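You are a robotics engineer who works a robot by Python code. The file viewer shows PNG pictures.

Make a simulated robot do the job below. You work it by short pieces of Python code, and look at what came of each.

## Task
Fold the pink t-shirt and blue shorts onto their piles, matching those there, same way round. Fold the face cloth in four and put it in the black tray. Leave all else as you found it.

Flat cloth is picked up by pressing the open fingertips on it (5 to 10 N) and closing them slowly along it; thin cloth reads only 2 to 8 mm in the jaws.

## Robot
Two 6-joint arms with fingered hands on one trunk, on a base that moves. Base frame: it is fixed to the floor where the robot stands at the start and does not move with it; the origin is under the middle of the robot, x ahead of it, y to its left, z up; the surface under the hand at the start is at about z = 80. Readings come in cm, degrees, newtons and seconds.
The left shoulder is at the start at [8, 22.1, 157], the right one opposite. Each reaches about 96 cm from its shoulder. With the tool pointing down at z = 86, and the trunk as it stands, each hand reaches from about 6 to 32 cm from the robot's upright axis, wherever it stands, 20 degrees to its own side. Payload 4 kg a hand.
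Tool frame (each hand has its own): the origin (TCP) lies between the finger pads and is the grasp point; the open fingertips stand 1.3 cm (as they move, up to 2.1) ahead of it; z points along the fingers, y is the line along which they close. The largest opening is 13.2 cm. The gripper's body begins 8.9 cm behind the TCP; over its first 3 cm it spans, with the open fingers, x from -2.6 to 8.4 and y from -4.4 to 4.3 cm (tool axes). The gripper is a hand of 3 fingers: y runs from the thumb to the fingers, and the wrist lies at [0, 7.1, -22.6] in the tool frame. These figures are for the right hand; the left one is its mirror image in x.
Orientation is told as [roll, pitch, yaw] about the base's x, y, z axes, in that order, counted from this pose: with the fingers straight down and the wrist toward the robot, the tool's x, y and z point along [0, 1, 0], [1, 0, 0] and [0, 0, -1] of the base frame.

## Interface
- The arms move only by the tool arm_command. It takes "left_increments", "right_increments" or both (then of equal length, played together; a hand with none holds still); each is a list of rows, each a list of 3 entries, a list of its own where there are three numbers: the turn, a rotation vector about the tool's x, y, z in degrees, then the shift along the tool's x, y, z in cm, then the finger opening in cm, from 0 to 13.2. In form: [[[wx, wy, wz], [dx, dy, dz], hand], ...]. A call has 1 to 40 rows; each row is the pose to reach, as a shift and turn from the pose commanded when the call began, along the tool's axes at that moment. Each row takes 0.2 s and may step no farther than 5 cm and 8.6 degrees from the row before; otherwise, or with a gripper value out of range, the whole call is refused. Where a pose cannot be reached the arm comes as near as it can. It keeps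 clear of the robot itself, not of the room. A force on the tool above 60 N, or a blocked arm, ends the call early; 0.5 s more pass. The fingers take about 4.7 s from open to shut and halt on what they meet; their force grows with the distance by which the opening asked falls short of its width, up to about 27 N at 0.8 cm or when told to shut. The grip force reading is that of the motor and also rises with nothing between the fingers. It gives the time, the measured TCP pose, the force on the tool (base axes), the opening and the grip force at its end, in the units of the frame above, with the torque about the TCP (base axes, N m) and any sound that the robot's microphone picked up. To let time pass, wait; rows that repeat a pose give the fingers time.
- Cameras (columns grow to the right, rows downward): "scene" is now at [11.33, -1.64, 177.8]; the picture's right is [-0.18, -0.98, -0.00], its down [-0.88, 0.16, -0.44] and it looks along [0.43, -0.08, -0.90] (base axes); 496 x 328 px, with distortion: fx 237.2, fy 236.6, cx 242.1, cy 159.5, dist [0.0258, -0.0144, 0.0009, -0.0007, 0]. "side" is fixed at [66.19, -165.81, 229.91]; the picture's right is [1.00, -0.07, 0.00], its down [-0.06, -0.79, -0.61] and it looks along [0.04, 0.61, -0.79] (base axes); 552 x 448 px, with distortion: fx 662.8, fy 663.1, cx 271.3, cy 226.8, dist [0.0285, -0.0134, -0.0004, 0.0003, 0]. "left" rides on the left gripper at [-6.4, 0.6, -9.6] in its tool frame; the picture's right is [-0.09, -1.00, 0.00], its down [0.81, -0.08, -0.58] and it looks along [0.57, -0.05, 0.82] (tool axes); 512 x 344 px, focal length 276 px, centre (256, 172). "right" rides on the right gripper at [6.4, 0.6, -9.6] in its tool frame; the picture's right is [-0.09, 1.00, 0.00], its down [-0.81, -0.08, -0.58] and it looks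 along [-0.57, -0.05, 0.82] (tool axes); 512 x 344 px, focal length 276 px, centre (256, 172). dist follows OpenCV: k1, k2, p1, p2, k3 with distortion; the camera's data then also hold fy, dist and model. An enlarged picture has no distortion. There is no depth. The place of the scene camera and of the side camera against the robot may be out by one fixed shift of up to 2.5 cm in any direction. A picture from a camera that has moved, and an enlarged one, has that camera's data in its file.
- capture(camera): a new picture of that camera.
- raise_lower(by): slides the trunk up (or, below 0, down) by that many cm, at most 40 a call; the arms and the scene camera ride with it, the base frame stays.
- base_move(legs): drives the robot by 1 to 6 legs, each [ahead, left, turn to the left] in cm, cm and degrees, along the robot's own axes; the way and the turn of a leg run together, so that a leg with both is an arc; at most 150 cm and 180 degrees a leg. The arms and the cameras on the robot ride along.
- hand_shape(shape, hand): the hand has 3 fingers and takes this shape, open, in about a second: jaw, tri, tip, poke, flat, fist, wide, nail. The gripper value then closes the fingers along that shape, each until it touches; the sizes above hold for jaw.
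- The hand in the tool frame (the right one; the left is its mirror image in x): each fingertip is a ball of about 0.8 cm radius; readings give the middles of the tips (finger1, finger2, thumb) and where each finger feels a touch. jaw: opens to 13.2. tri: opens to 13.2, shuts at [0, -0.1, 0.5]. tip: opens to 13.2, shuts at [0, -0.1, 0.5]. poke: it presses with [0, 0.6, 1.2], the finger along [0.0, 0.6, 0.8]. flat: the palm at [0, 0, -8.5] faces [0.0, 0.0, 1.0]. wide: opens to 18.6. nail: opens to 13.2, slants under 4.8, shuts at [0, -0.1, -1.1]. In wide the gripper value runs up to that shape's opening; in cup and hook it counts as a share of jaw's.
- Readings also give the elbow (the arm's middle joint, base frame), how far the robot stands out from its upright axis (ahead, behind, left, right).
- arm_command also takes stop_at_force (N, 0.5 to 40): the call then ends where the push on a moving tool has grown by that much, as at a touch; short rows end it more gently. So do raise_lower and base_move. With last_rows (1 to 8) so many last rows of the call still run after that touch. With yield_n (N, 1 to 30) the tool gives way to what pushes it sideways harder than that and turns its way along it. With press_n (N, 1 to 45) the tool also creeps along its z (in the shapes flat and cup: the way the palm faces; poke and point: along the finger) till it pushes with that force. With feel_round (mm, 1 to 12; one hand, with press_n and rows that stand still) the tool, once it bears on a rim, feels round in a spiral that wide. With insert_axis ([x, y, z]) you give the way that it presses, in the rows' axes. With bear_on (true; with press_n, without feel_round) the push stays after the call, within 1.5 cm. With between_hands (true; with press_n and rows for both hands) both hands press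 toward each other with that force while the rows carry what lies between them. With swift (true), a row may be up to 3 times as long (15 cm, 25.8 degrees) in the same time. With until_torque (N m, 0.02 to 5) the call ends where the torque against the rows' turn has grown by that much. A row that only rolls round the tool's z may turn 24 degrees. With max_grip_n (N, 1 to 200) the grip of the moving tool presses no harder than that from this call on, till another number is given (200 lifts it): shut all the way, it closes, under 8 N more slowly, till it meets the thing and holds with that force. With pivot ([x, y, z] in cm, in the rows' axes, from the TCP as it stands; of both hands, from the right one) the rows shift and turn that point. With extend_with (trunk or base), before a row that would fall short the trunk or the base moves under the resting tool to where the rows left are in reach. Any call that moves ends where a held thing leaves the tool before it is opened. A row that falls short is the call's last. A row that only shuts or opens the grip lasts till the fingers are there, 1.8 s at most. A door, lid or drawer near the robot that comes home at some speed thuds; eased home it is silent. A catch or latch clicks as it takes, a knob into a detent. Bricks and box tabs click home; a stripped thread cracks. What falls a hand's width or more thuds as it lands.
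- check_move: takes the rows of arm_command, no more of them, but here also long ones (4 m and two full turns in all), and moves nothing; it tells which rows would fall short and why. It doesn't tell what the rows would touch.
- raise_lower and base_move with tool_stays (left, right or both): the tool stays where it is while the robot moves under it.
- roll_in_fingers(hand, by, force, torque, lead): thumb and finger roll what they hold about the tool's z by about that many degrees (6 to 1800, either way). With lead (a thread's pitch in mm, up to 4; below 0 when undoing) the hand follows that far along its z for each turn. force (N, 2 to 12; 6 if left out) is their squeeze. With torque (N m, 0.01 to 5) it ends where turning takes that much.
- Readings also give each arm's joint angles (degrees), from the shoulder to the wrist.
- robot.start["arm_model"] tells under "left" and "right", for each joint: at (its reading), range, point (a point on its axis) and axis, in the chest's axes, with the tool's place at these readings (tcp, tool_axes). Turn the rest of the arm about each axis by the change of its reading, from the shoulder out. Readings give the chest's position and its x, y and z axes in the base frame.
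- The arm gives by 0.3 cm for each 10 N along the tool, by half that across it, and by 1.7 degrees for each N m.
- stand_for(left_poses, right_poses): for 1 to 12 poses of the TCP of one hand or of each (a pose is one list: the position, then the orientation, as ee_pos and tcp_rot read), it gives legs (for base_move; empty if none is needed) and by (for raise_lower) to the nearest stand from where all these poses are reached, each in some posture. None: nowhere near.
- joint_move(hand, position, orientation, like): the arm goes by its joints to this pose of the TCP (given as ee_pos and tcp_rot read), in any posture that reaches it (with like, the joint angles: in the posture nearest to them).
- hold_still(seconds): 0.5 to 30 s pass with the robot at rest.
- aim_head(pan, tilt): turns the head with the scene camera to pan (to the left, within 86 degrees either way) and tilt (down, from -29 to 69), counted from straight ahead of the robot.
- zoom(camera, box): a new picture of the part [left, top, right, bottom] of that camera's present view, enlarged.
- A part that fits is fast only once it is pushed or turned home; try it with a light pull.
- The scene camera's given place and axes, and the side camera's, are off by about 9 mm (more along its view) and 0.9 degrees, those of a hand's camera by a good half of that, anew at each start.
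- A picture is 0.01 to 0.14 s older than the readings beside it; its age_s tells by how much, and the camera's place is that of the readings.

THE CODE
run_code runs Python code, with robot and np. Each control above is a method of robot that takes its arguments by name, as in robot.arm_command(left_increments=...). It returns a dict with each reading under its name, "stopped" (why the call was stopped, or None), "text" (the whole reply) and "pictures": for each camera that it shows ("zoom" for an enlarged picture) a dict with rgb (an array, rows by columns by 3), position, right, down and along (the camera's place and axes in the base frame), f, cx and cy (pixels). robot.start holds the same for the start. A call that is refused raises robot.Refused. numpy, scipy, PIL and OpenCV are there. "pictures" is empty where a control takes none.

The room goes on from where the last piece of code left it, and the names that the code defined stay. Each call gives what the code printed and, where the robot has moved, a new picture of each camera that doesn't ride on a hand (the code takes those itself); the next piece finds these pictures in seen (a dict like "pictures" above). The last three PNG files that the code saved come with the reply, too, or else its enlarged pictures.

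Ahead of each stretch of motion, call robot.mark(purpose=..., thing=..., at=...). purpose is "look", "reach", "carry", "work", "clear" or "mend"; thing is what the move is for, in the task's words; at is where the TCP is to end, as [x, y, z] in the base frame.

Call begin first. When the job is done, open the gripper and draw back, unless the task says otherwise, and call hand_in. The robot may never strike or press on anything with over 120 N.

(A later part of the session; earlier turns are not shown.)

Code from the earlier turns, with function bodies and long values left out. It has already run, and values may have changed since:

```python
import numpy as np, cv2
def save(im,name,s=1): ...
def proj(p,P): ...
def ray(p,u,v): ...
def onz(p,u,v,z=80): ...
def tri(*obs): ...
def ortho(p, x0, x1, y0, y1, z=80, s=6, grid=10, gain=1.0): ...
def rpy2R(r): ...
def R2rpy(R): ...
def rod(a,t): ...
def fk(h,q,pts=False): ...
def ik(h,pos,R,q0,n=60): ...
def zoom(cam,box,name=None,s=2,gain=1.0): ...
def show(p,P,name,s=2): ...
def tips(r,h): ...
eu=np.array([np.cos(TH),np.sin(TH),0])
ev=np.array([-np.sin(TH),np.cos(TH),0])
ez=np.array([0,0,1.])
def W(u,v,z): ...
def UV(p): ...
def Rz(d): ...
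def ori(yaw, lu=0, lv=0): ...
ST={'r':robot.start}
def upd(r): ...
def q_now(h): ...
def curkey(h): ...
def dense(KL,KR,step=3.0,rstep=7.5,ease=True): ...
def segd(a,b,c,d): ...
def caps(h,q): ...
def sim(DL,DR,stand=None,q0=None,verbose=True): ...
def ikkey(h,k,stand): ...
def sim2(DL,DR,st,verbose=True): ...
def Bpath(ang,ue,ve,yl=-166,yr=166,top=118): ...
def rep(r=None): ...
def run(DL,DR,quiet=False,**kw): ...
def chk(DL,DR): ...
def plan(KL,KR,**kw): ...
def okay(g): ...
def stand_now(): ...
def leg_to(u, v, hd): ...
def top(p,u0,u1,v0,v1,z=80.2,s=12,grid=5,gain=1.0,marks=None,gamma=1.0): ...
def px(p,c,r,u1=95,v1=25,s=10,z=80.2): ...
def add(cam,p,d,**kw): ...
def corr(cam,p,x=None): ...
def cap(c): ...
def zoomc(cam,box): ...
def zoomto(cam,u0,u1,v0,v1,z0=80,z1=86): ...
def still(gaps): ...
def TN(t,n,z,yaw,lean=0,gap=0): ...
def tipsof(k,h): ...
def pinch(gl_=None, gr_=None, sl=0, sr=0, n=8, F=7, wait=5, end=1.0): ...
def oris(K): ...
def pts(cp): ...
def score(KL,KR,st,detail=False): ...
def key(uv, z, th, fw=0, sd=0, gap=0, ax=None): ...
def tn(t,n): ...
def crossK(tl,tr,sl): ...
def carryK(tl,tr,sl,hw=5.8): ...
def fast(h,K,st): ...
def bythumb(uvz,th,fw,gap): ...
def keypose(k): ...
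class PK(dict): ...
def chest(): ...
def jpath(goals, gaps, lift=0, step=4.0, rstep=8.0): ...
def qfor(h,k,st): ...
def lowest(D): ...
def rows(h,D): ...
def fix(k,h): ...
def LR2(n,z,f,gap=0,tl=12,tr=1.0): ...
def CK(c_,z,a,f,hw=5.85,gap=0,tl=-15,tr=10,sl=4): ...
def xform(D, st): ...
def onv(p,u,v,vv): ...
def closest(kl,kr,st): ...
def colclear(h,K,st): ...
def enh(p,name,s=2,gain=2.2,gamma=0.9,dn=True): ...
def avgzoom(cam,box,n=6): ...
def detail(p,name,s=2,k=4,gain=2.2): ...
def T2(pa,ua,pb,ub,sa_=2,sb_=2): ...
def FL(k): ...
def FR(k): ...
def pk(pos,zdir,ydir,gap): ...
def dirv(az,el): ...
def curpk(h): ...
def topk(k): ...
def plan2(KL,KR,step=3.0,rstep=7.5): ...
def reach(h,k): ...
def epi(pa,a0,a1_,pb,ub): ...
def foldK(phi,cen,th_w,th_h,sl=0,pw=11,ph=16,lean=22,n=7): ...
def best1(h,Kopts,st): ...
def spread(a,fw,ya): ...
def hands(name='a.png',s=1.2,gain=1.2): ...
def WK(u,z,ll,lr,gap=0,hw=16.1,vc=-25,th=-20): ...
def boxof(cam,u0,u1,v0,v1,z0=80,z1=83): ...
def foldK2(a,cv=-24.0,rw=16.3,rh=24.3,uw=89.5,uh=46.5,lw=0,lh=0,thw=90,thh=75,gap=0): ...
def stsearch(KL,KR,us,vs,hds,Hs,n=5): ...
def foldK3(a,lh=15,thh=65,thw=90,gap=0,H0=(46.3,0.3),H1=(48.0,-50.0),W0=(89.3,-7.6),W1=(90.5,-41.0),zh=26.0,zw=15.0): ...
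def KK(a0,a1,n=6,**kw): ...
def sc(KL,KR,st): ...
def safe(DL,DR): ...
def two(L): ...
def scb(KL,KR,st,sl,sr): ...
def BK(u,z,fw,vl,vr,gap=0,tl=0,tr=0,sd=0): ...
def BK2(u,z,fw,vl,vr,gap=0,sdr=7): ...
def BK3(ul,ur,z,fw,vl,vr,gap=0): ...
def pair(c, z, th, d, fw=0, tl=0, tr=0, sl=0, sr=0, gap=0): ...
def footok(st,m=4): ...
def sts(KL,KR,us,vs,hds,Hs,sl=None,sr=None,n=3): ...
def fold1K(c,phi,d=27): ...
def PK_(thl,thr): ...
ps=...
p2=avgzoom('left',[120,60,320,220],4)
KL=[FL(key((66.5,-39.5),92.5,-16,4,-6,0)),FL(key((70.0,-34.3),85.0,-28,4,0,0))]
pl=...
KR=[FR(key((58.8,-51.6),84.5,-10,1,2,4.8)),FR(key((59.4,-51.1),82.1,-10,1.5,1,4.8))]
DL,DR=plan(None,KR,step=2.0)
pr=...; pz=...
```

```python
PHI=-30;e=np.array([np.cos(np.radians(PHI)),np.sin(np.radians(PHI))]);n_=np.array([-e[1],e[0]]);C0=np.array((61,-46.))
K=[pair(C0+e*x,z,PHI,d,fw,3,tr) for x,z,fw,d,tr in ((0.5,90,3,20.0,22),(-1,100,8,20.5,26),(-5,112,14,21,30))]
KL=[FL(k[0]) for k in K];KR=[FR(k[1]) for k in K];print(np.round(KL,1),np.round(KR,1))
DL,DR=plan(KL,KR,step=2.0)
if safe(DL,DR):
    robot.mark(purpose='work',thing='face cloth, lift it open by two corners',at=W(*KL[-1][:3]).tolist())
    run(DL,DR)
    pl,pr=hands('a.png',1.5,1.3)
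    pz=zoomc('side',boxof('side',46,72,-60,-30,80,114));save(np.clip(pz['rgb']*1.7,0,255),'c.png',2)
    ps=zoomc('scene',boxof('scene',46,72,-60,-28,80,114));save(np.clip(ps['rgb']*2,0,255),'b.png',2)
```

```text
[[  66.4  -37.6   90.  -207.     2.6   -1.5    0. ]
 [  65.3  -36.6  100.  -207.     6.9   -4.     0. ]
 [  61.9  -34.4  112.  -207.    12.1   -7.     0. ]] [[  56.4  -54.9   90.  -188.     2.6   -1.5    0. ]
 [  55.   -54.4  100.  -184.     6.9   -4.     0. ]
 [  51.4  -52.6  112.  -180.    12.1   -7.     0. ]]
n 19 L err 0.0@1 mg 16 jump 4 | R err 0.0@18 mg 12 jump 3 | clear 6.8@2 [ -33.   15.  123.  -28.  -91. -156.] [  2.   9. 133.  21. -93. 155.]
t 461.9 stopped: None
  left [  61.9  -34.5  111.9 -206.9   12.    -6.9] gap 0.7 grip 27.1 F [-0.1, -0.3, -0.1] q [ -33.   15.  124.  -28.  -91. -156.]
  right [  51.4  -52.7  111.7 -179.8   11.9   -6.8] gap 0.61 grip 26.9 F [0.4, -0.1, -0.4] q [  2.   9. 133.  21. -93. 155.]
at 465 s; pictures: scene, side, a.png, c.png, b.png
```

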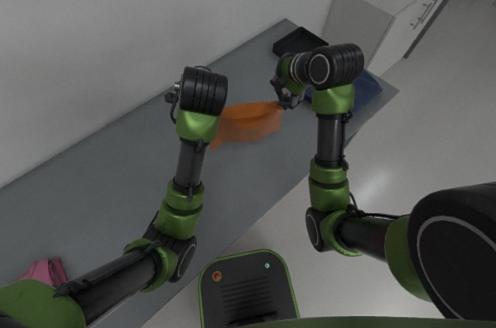

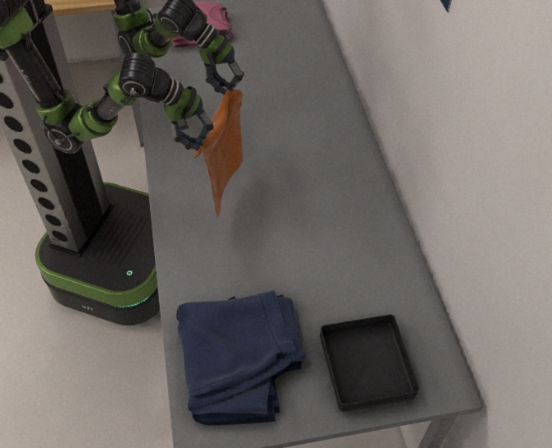

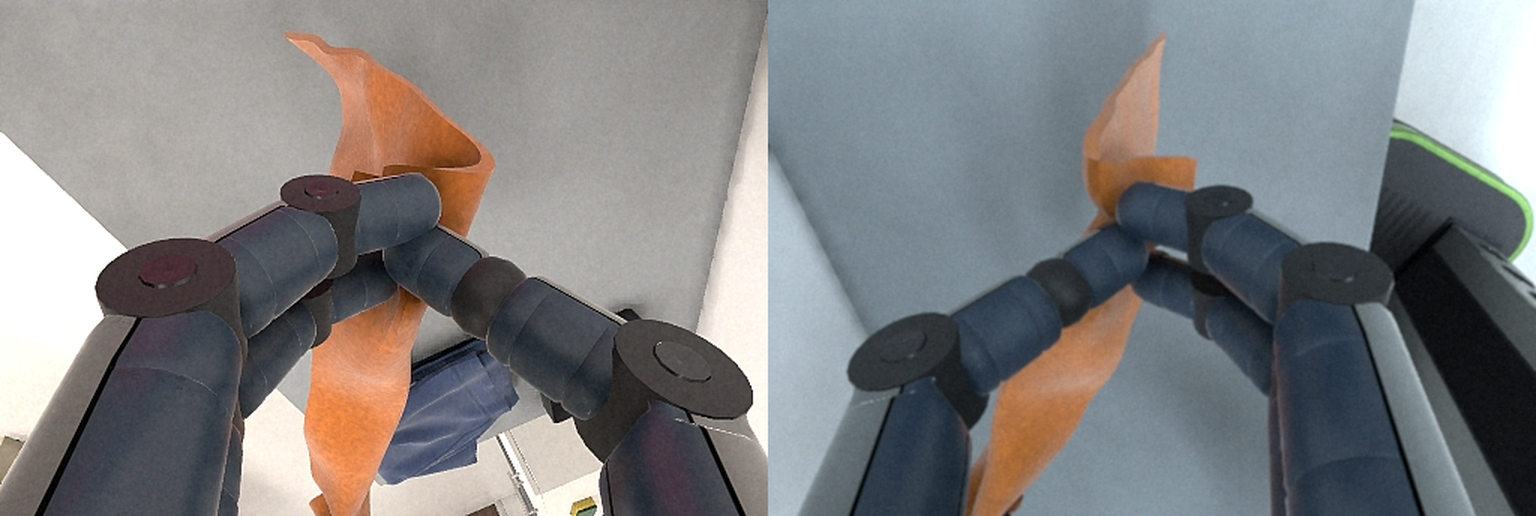

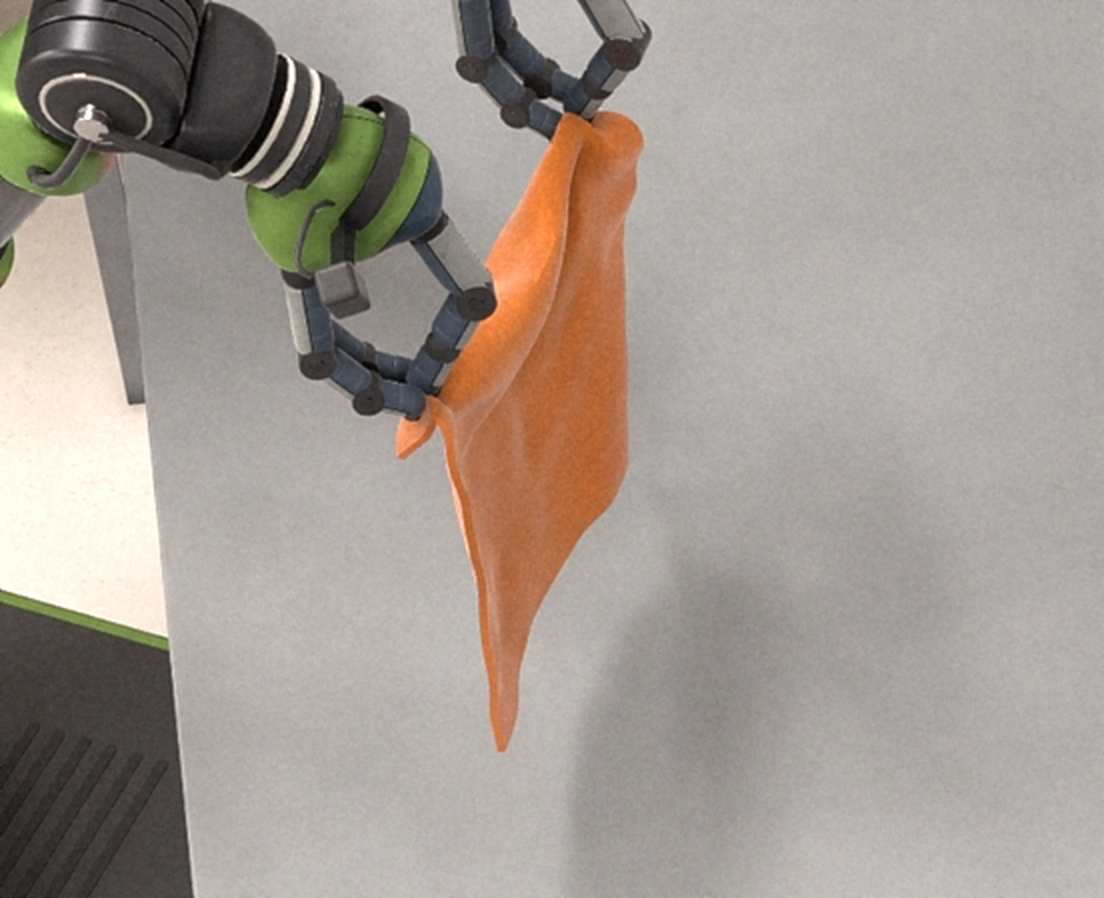

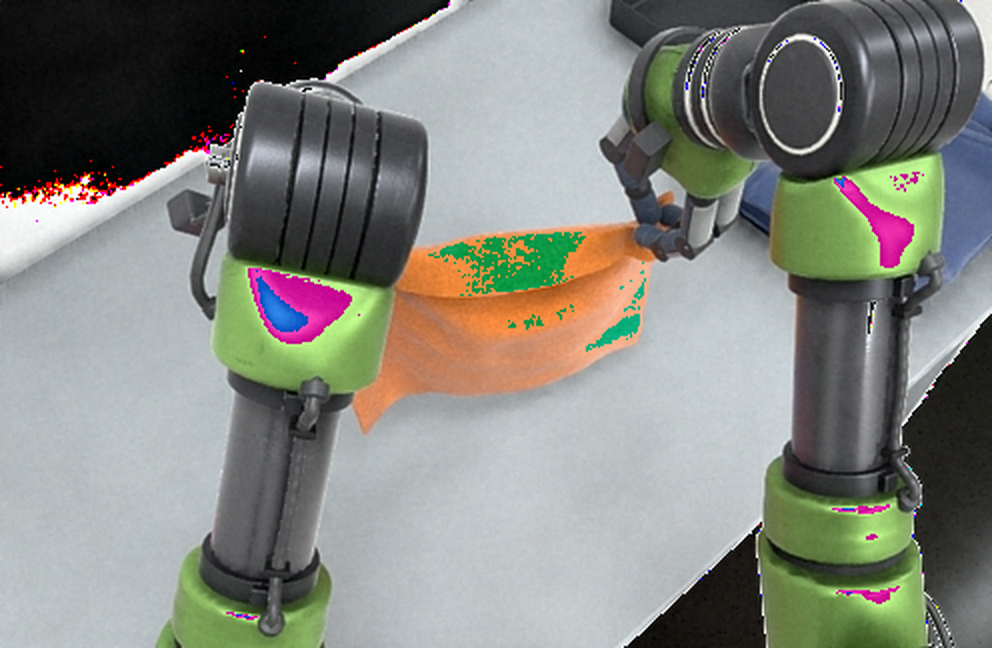

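```python
k=2/1.5
D_=T2(pl,(285*k,36*k),ps,(367,432));C_=T2(pr,((1165-768)*k,33*k),pz,(503,750));C2=T2(ps,(638,345),pz,(503,750))
print(D_,C_,C2)
for X in (D_[0],C_[0],C2[0],curkey('left')[:3],curkey('right')[:3]): print(round((X[:2]-C0)@e,1),round((X[:2]-C0)@n_,1),X[2].round(1))
save(np.clip(ps['rgb']*1.8,0,255),'b.png',2)
```

```text
(array([ 60.9, -31.9,  95.2]), np.float64(0.11)) (array([ 53.9, -58.1,  89.2]), np.float64(0.3)) (array([ 54.1, -57.8,  89. ]), np.float64(0.54))
-7.1 12.2 95.2
-0.1 -14.0 89.2
-0.1 -13.7 89.0
-5.0 10.4 111.9
-5.0 -10.6 111.7
at 465 s; pictures: b.png
```

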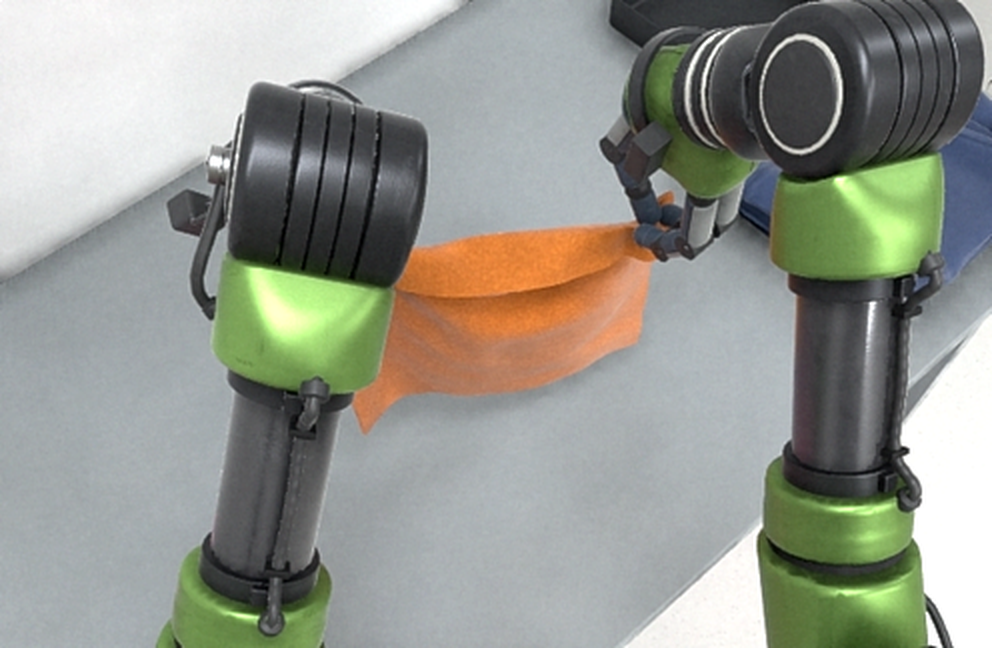

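```python
K=[pair(C0+e*x,z,PHI,21.3,fw,3,30) for x,z,fw in ((-7,108,12),(-6.5,104.3,10),(-2,101.2,8),(5,97,5),(12,92.7,3),(17.5,89.3,3))]
KL=[FL(k[0]) for k in K];KR=[FR(k[1]) for k in K]
DL,DR=plan(KL,KR,step=1.8)
if safe(DL,DR):
    robot.mark(purpose='work',thing='face cloth, lay its lower half flat',at=W(*KL[-1][:3]).tolist())
    run(DL,DR)
    pl,pr=hands('a.png',1.5,1.3)
    pz=avgzoom('side',boxof('side',48,86,-70,-28,80,90),3);save(np.clip(pz['rgb']*1.7,0,255),'c.png',1.8)
    ps=avgzoom('scene',boxof('scene',48,86,-70,-28,80,90),3)
    save(np.hstack([top(pz,48,86,-70,-28,z=80.5,s=16,gain=1.7,grid=2),top(ps,48,86,-70,-28,z=80.5,s=16,gain=1.9,grid=2)]),'b.png')
```

```text
n 23 L err 0.0@21 mg 16 jump 8 | R err 0.0@0 mg 14 jump 7 | clear 8.7@0 [ -19.   46.   34.  -23.  -42. -145.] [  1.  39.  48.  26. -51. 138.]
t 470.6 stopped: None
  left [  81.6  -45.6   89.4 -207.     3.1   -1.4] gap 0.7 grip 27.3 F [-0.4, 0.1, 0.1] q [ -20.   44.   39.  -23.  -44. -146.]
  right [  71.   -64.    89.4 -180.     2.9   -1.5] gap 0.51 grip 27.3 F [-0.3, 0.7, 0.6] q [  1.  37.  51.  25. -52. 139.]
at 471 s; pictures: scene, side, a.png, c.png, b.png
```

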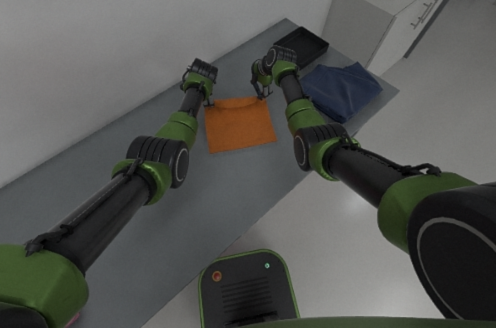

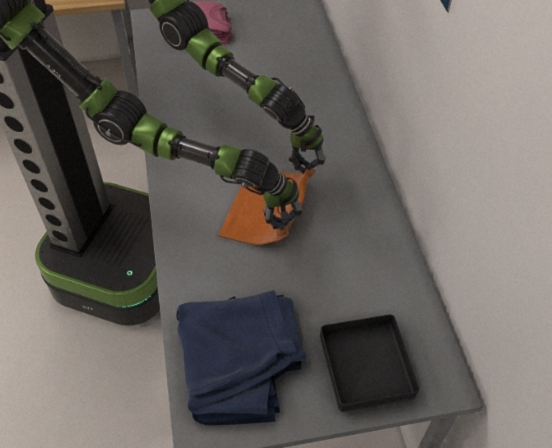

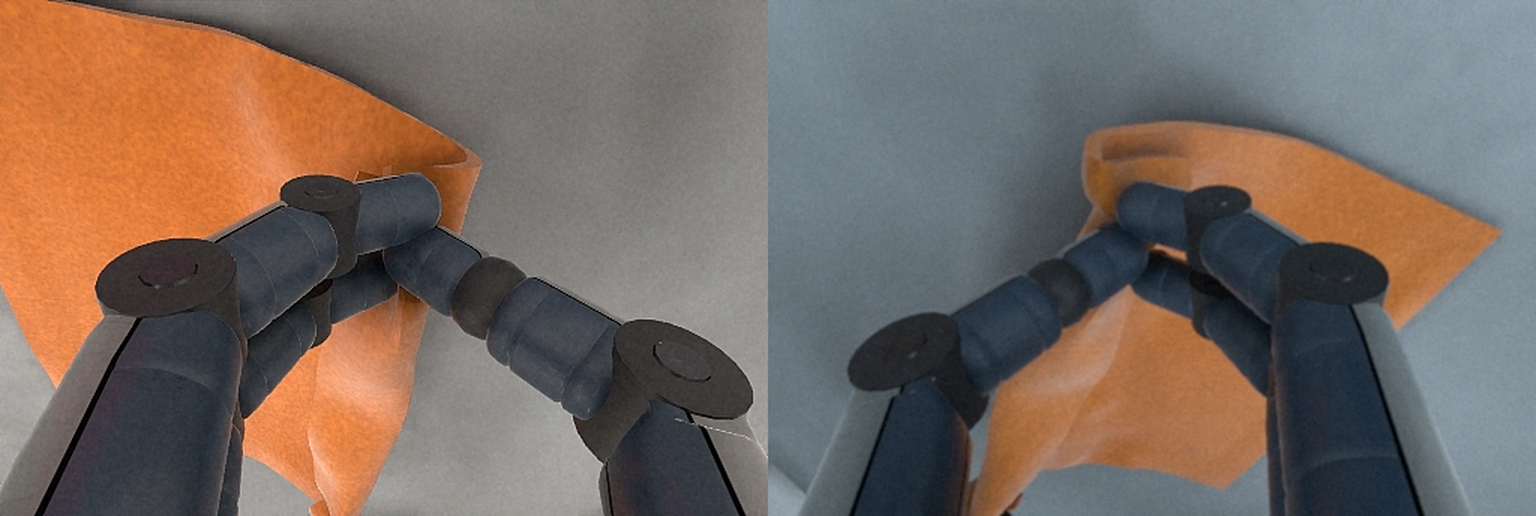

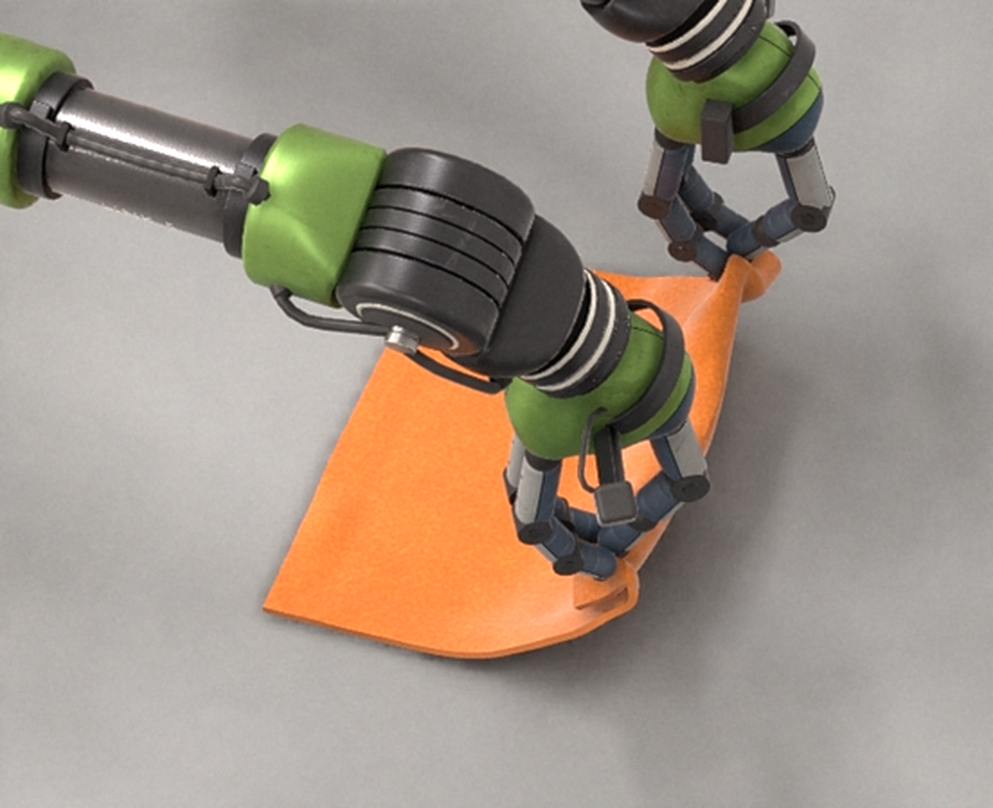

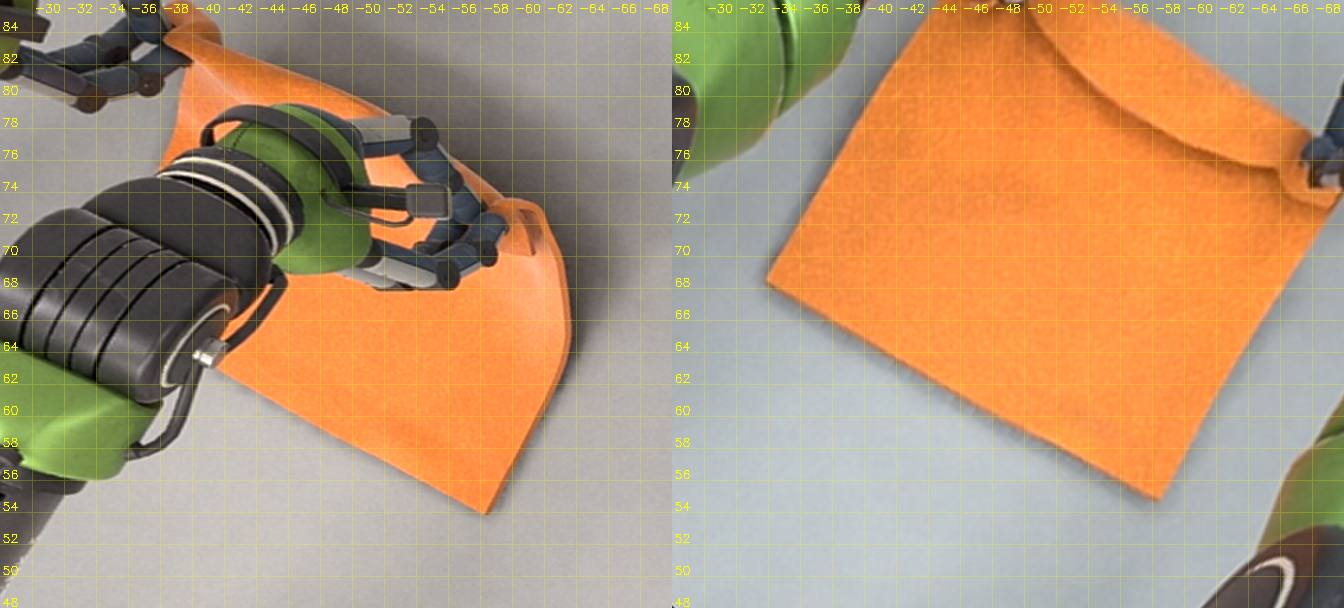

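```python
def F1(xl,xr,z,fw,gap=0,yl=10.5,yr=-10.85,tr=30,tl=3): return key(C0+e*xl+n_*yl,z,PHI+tl,fw,0,gap,PHI),key(C0+e*xr+n_*yr,z,PHI+tr,fw,0,gap,PHI)
K=[F1(*a) for a in ((13.5,13.8,91.2,8),(9.2,9.7,90,14),(5.6,6.3,86.6,20),(3.7,4.5,83.4,24))]
KL=[FL(k[0]) for k in K];KR=[FR(k[1]) for k in K]
DL,DR=plan(KL,KR,step=1.6)
def topF(p,x0,x1,y0,y1,z=81,s=24,gain=1.7,marks=None,c0=None,ang=None):
    c0=C0 if c0 is None else np.array(c0);a=np.radians(PHI if ang is None else ang);e_=np.array([np.cos(a),np.sin(a)]);n2=np.array([-e_[1],e_[0]])
    xs=x1-np.arange(int((x1-x0)*s))/s;ys=y1-np.arange(int((y1-y0)*s))/s;X,Y=np.meshgrid(xs,ys,indexing='ij')
    U=c0[0]+X*e_[0]+Y*n2[0];V=c0[1]+X*e_[1]+Y*n2[1]
    uv=np.nan_to_num(proj(p,U[...,None]*eu+V[...,None]*ev+z*ez),nan=-100).clip(-100,5000).astype(np.float32)
    im=np.clip(cv2.remap(np.ascontiguousarray(p['rgb']).astype(np.float32),uv[...,0],uv[...,1],cv2.INTER_CUBIC)*gain,0,255).astype(np.uint8);ov=im.copy()
    gx=np.arange(np.ceil(x0/2)*2,x1,2);gy=np.arange(np.ceil(y0/2)*2,y1,2)
    for x in gx: r=int(round((x1-x)*s));cv2.line(ov,(0,r),(im.shape[1],r),(0,255,255),1)
    for y in gy: c=int(round((y1-y)*s));cv2.line(ov,(c,0),(c,im.shape[0]),(0,255,255),1)
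    im=cv2.addWeighted(ov,0.25,im,0.75,0)
    for x in gx: cv2.putText(im,'%g'%x,(2,int(round((x1-x)*s))-2),0,0.4,(0,0,160),1)
    for y in gy: cv2.putText(im,'%g'%y,(int(round((y1-y)*s))+2,12),0,0.4,(0,0,160),1)
    for m in (marks if marks is not None else []):
        d=np.array(m[:2])-c0;cv2.circle(im,(int(round((y1-d@n2)*s)),int(round((x1-d@e_)*s))),5,(0,255,0),1)
    return im
if safe(DL,DR):
    robot.mark(purpose='work',thing='face cloth, first fold',at=W(*KL[-1][:3]).tolist())
    run(DL,DR)
    pl,pr=hands('a.png',1.5,1.3)
    pz=avgzoom('side',boxof('side',50,84,-68,-30,80,86),3);save(np.clip(pz['rgb']*1.7,0,255),'c.png',1.8)
    ps=avgzoom('scene',boxof('scene',50,84,-68,-30,80,86),3)
    save(np.vstack([np.hstack([topF(pl,-4,18,-18,18,81,19,1.3),topF(pr,-4,18,-18,18,81,19,1.5)]),np.hstack([topF(pz,-4,18,-18,18,81,19),topF(ps,-4,18,-18,18,81,19,1.9)])]),'b.png')
```

```text
n 14 L err 0.0@0 mg 25 jump 8 | R err 0.0@0 mg 32 jump 6 | clear 9.2@0 [ -29.    9.   77.  -52.  -37. -118.] [  2.   3.  85.  39. -35. 121.]
t 473.6 stopped: stopped in row 14 (right hand): the held thing left the tool; the commanded pose is now the measured one
  left [  69.5  -38.8   83.9 -207.2   20.1  -12.1] gap 0.7 grip 26.8 F [-0.6, -0.2, 0.9] q [ -29.    9.   78.  -49.  -38. -121.]
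  right [  59.6  -57.7   83.8 -180.    20.2  -11.9] gap 0.0 grip 0.1 F [0.7, 0.2, -0.2] q [  2.   3.  86.  37. -36. 123.]
at 480 s; pictures: scene, side, a.png, c.png, b.png
```

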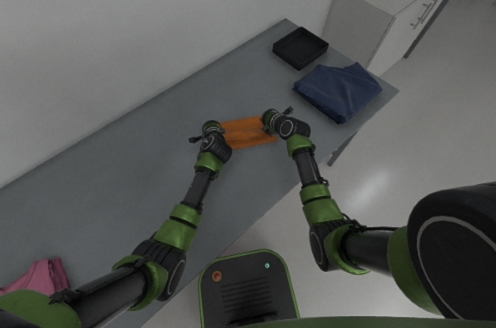

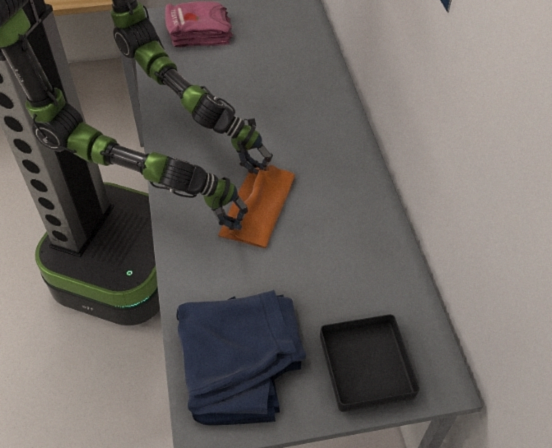

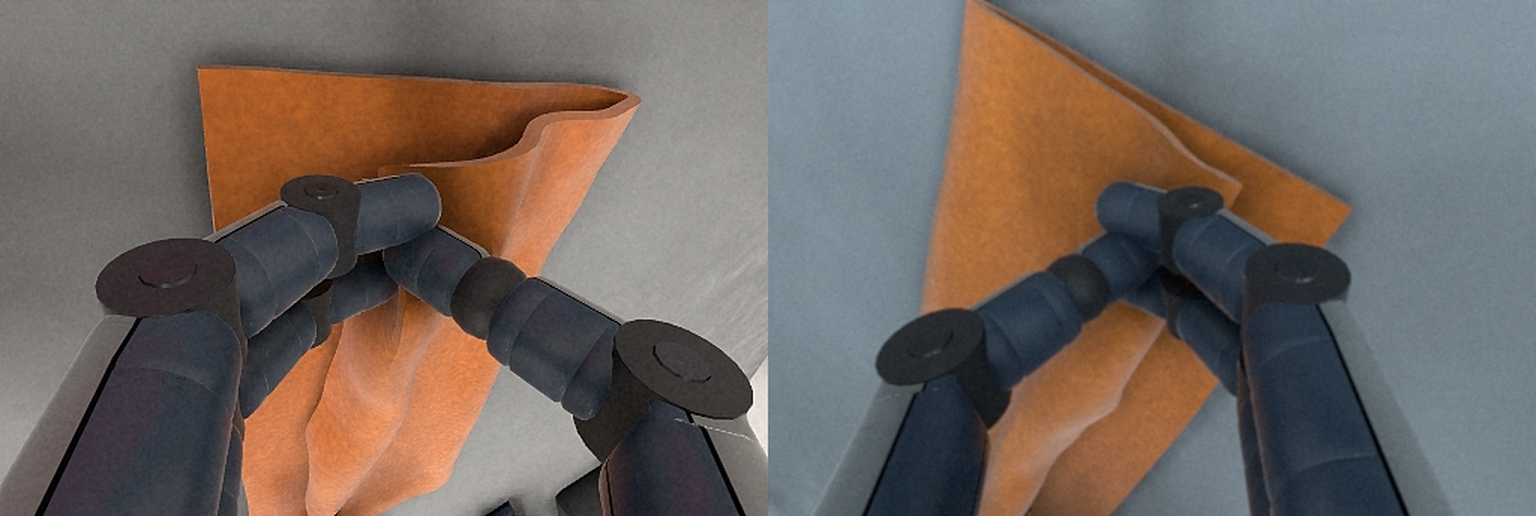

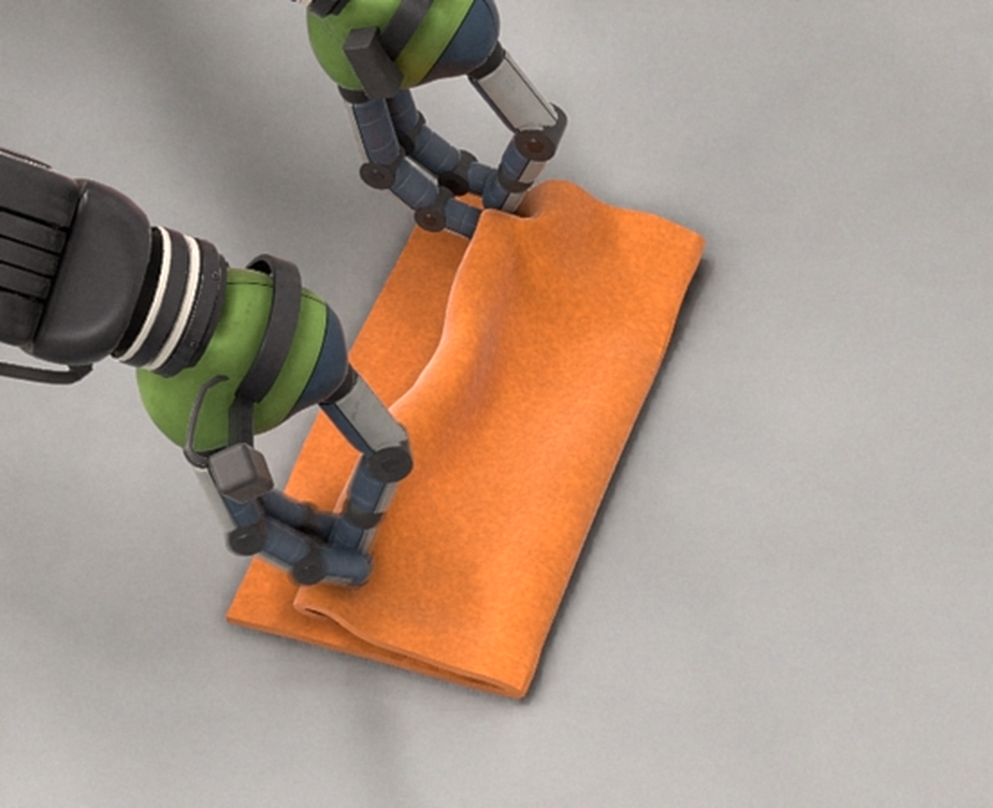

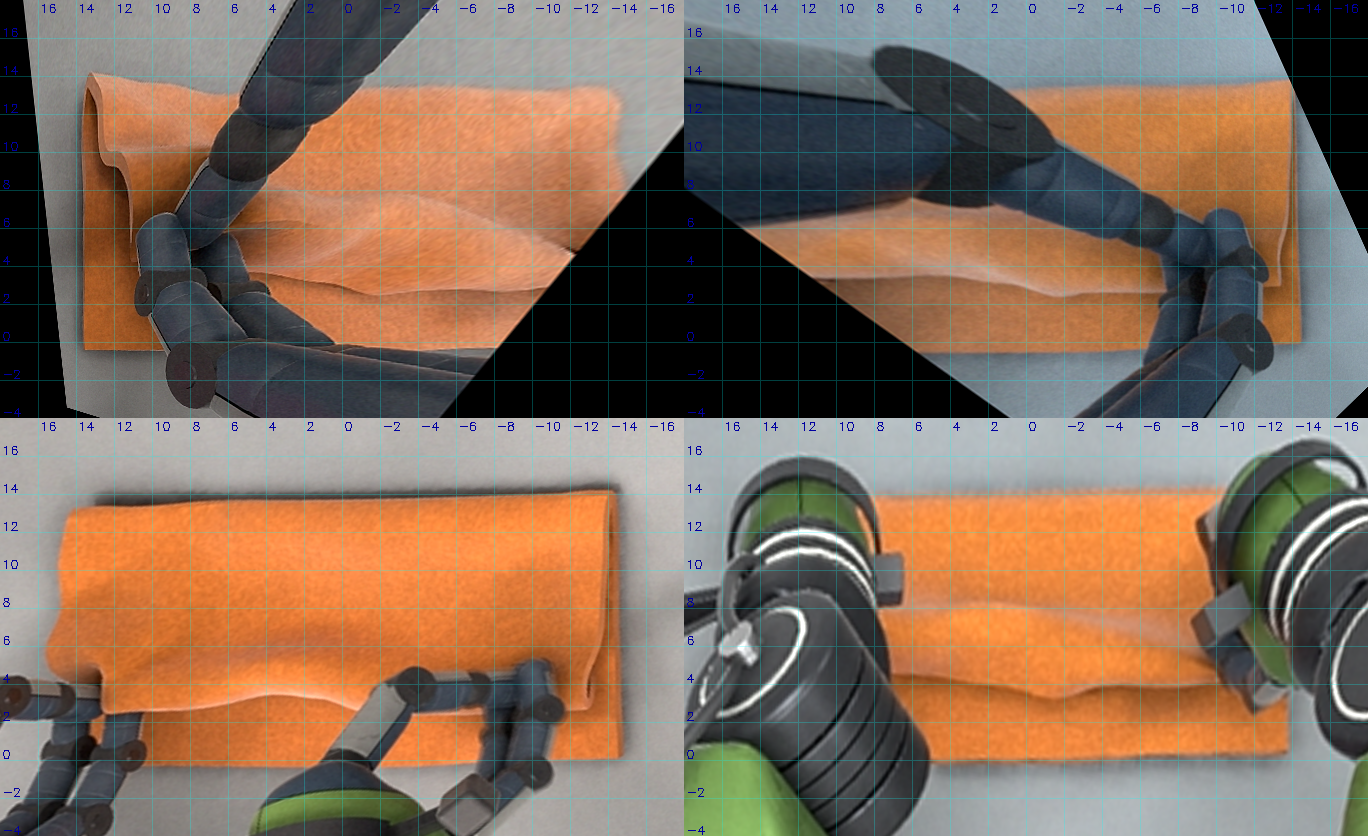

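```python
pl,pr=hands('a.png',1.6,1.3)
ps=zoomto('side',50,85,-70,-28,80,90);save(np.clip(ps['rgb']*1.2,0,255),'b.png',1.8)
pz=zoomto('scene',50,85,-70,-28,80,90);save(np.clip(pz['rgb']*1.2,0,255),'c.png',1.8)
rep()
```

```text
t 473.6 stopped: stopped in row 14 (right hand): the held thing left the tool; the commanded pose is now the measured one
  left [  69.5  -38.8   83.9 -207.2   20.1  -12.1] gap 0.7 grip 26.8 F [-0.6, -0.2, 0.9] q [ -29.    9.   78.  -49.  -38. -121.]
  right [  59.6  -57.7   83.8 -180.    20.2  -11.9] gap 0.0 grip 0.1 F [0.7, 0.2, -0.2] q [  2.   3.  86.  37. -36. 123.]
at 485 s; pictures: a.png, b.png, c.png
```

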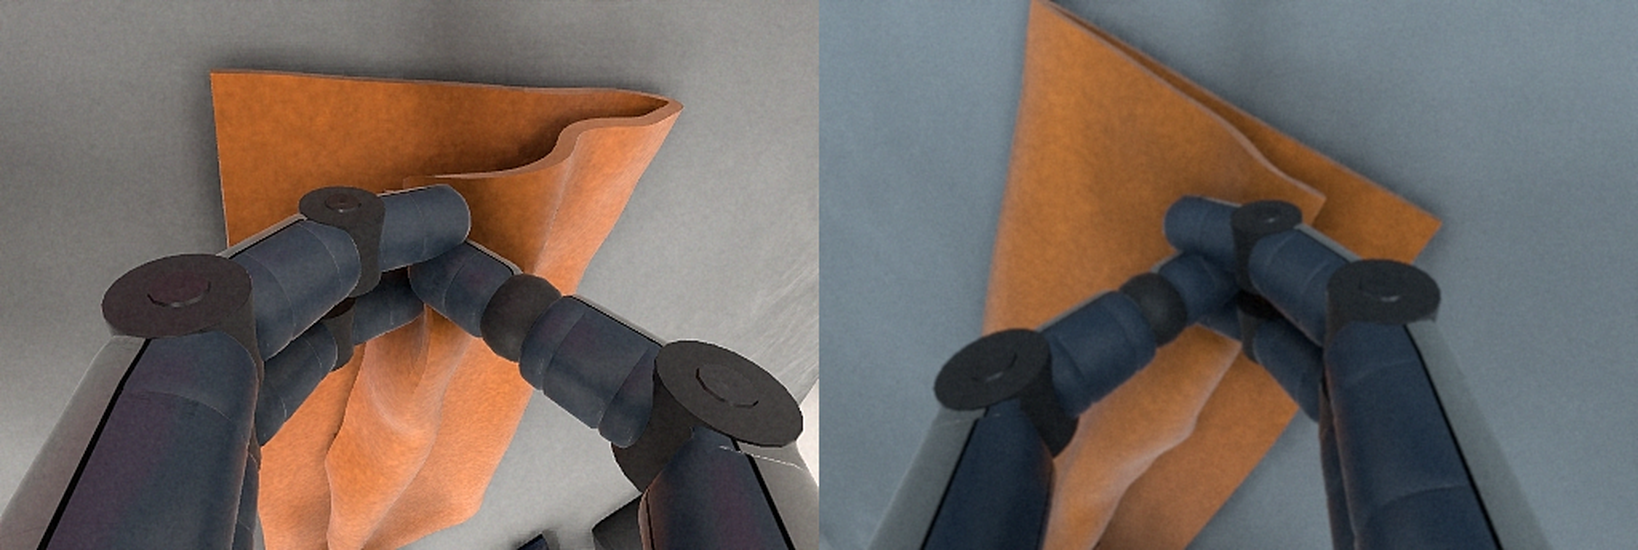

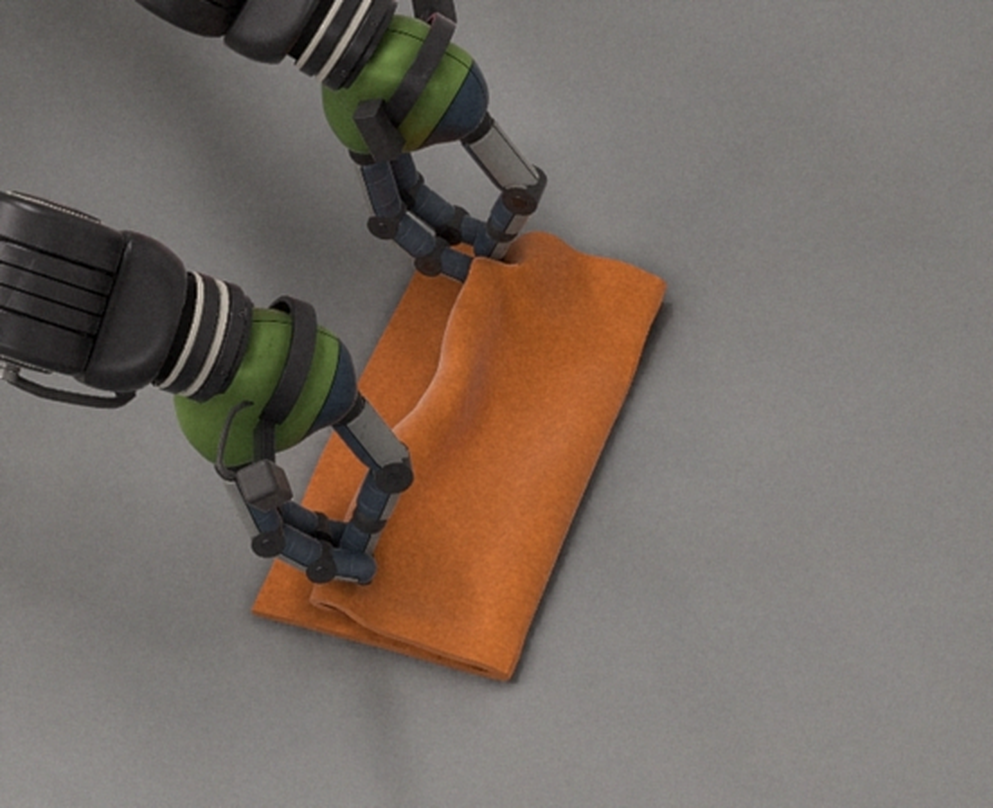

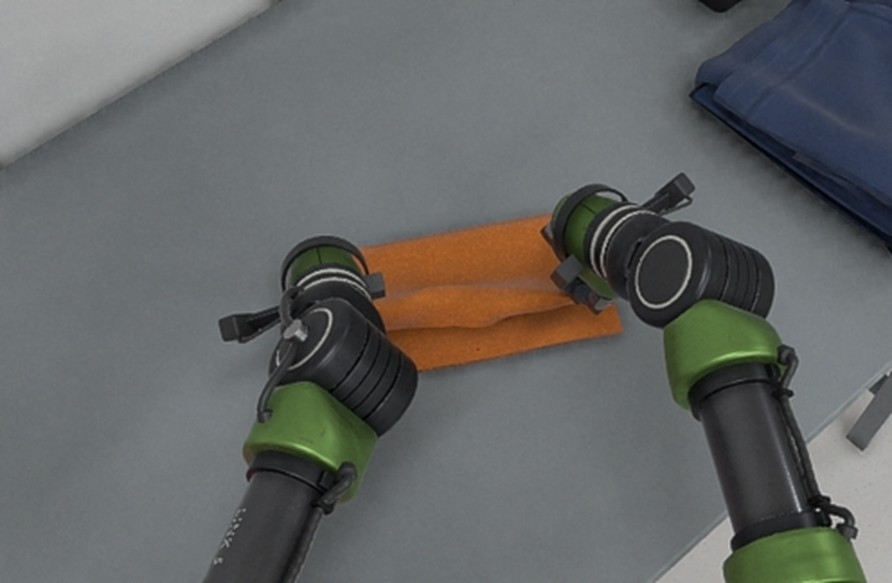

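```python
p=cap('side')
b=proj(p,np.array([W(*(C0+e*3+n_*-13),82)]))[0];print(b)
ps=avgzoom('side',[b[0]-25,b[1]-30,b[0]+55,b[1]+30],5);save(np.clip(ps['rgb']*1.3,0,255),'a.png',2.2)
b=proj(p,np.array([W(*(C0+e*4+n_*8),83)]))[0];print(b)
ps2=avgzoom('side',[b[0]-35,b[1]-30,b[0]+45,b[1]+35],5);save(np.clip(ps2['rgb']*1.3,0,255),'b.png',2.2)
pz=avgzoom('left',[120,20,440,344],4);save(np.clip(pz['rgb']*1.3,0,255),'c.png',2.2)
```

```text
[229.4  231.54]
[258.84 176.98]
at 495 s; pictures: a.png, b.png, c.png
```

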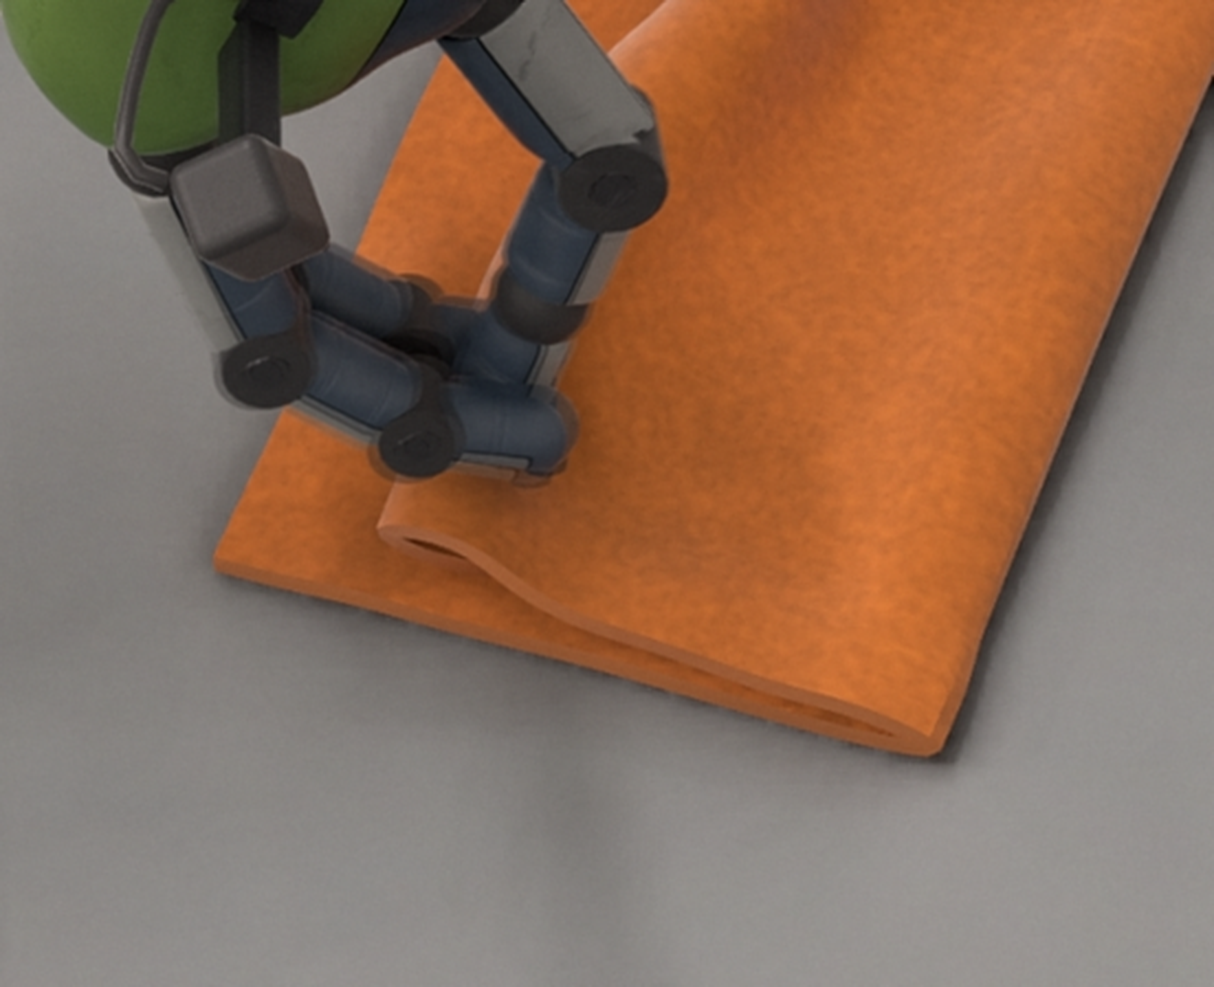

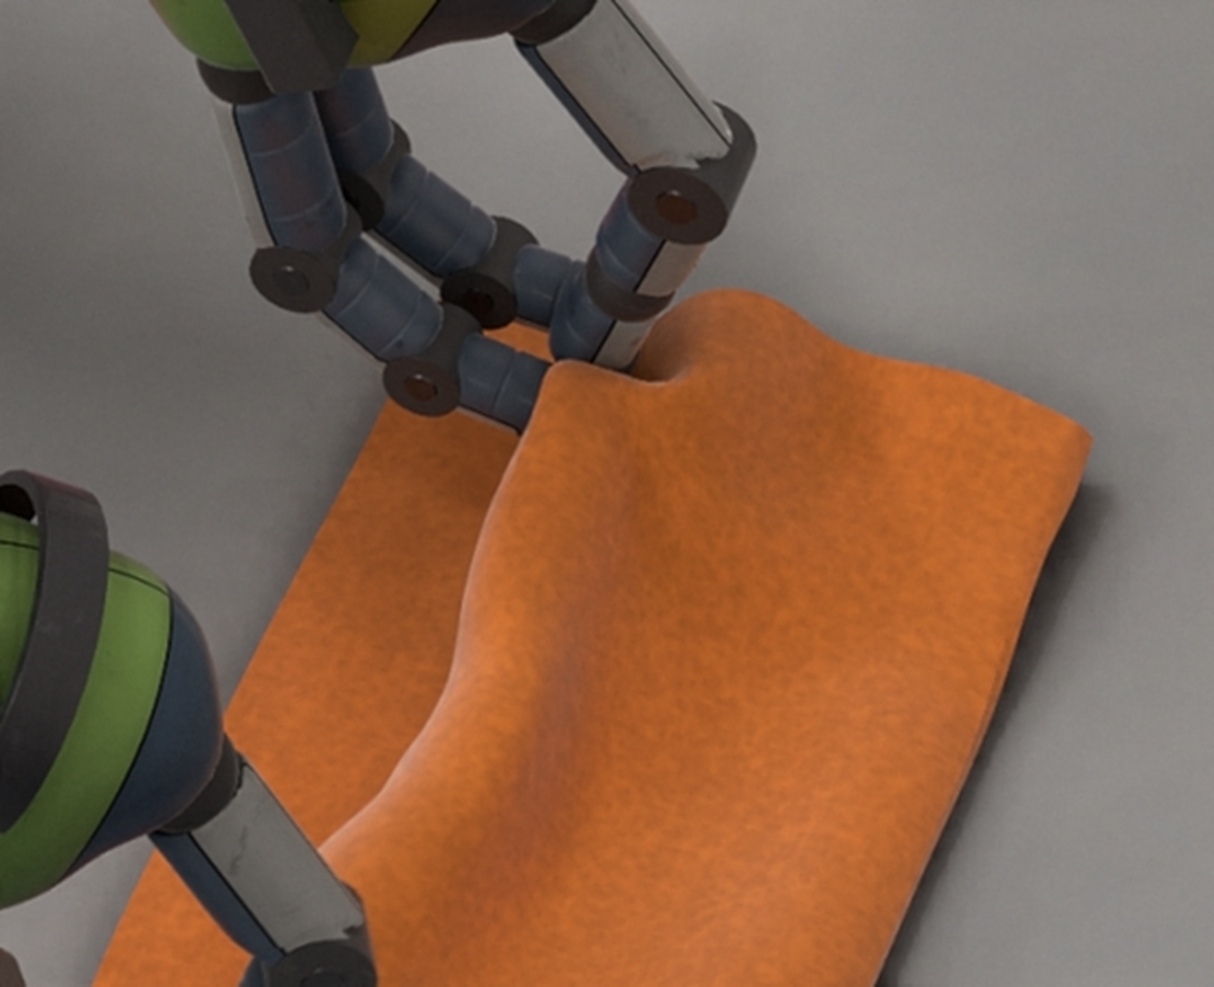

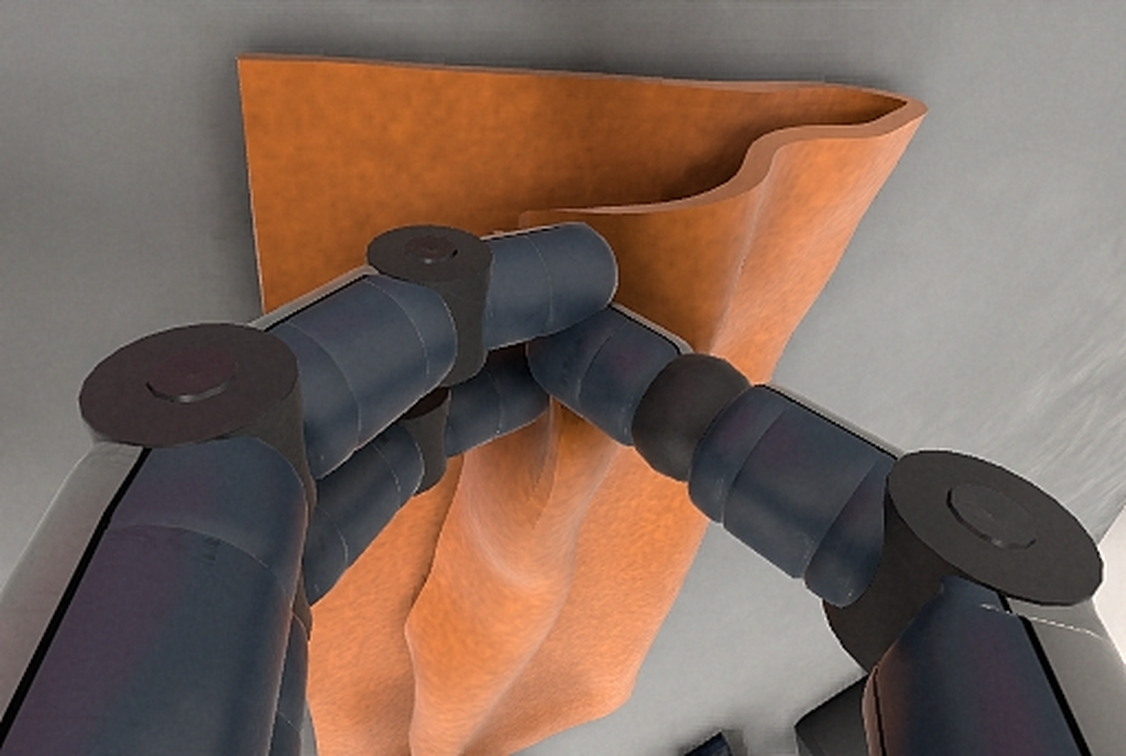

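```python
pr=cap('right');ps=avgzoom('side',[190,140,330,270],4)
a=topF(pr,-3,17,-17,3,81.6,30,1.3);b=topF(ps,-3,17,-17,3,81.6,30,1.3)
save(np.hstack([a,b]),'a.png',1)
print({k:v for k,v in ST['r'].items() if 'tip' in k or 'touch' in k})
```

```text
{'left_fingertips': [[-1.24, 0.02, 0.16], [1.17, 0.78, 0.36], [-0.06, -0.29, -0.12]], 'right_fingertips': [[1.2, 0.49, 0.53], [-1.22, 0.43, 0.47], [-0.04, -0.41, 0.31]]}
at 499 s; pictures: a.png
```

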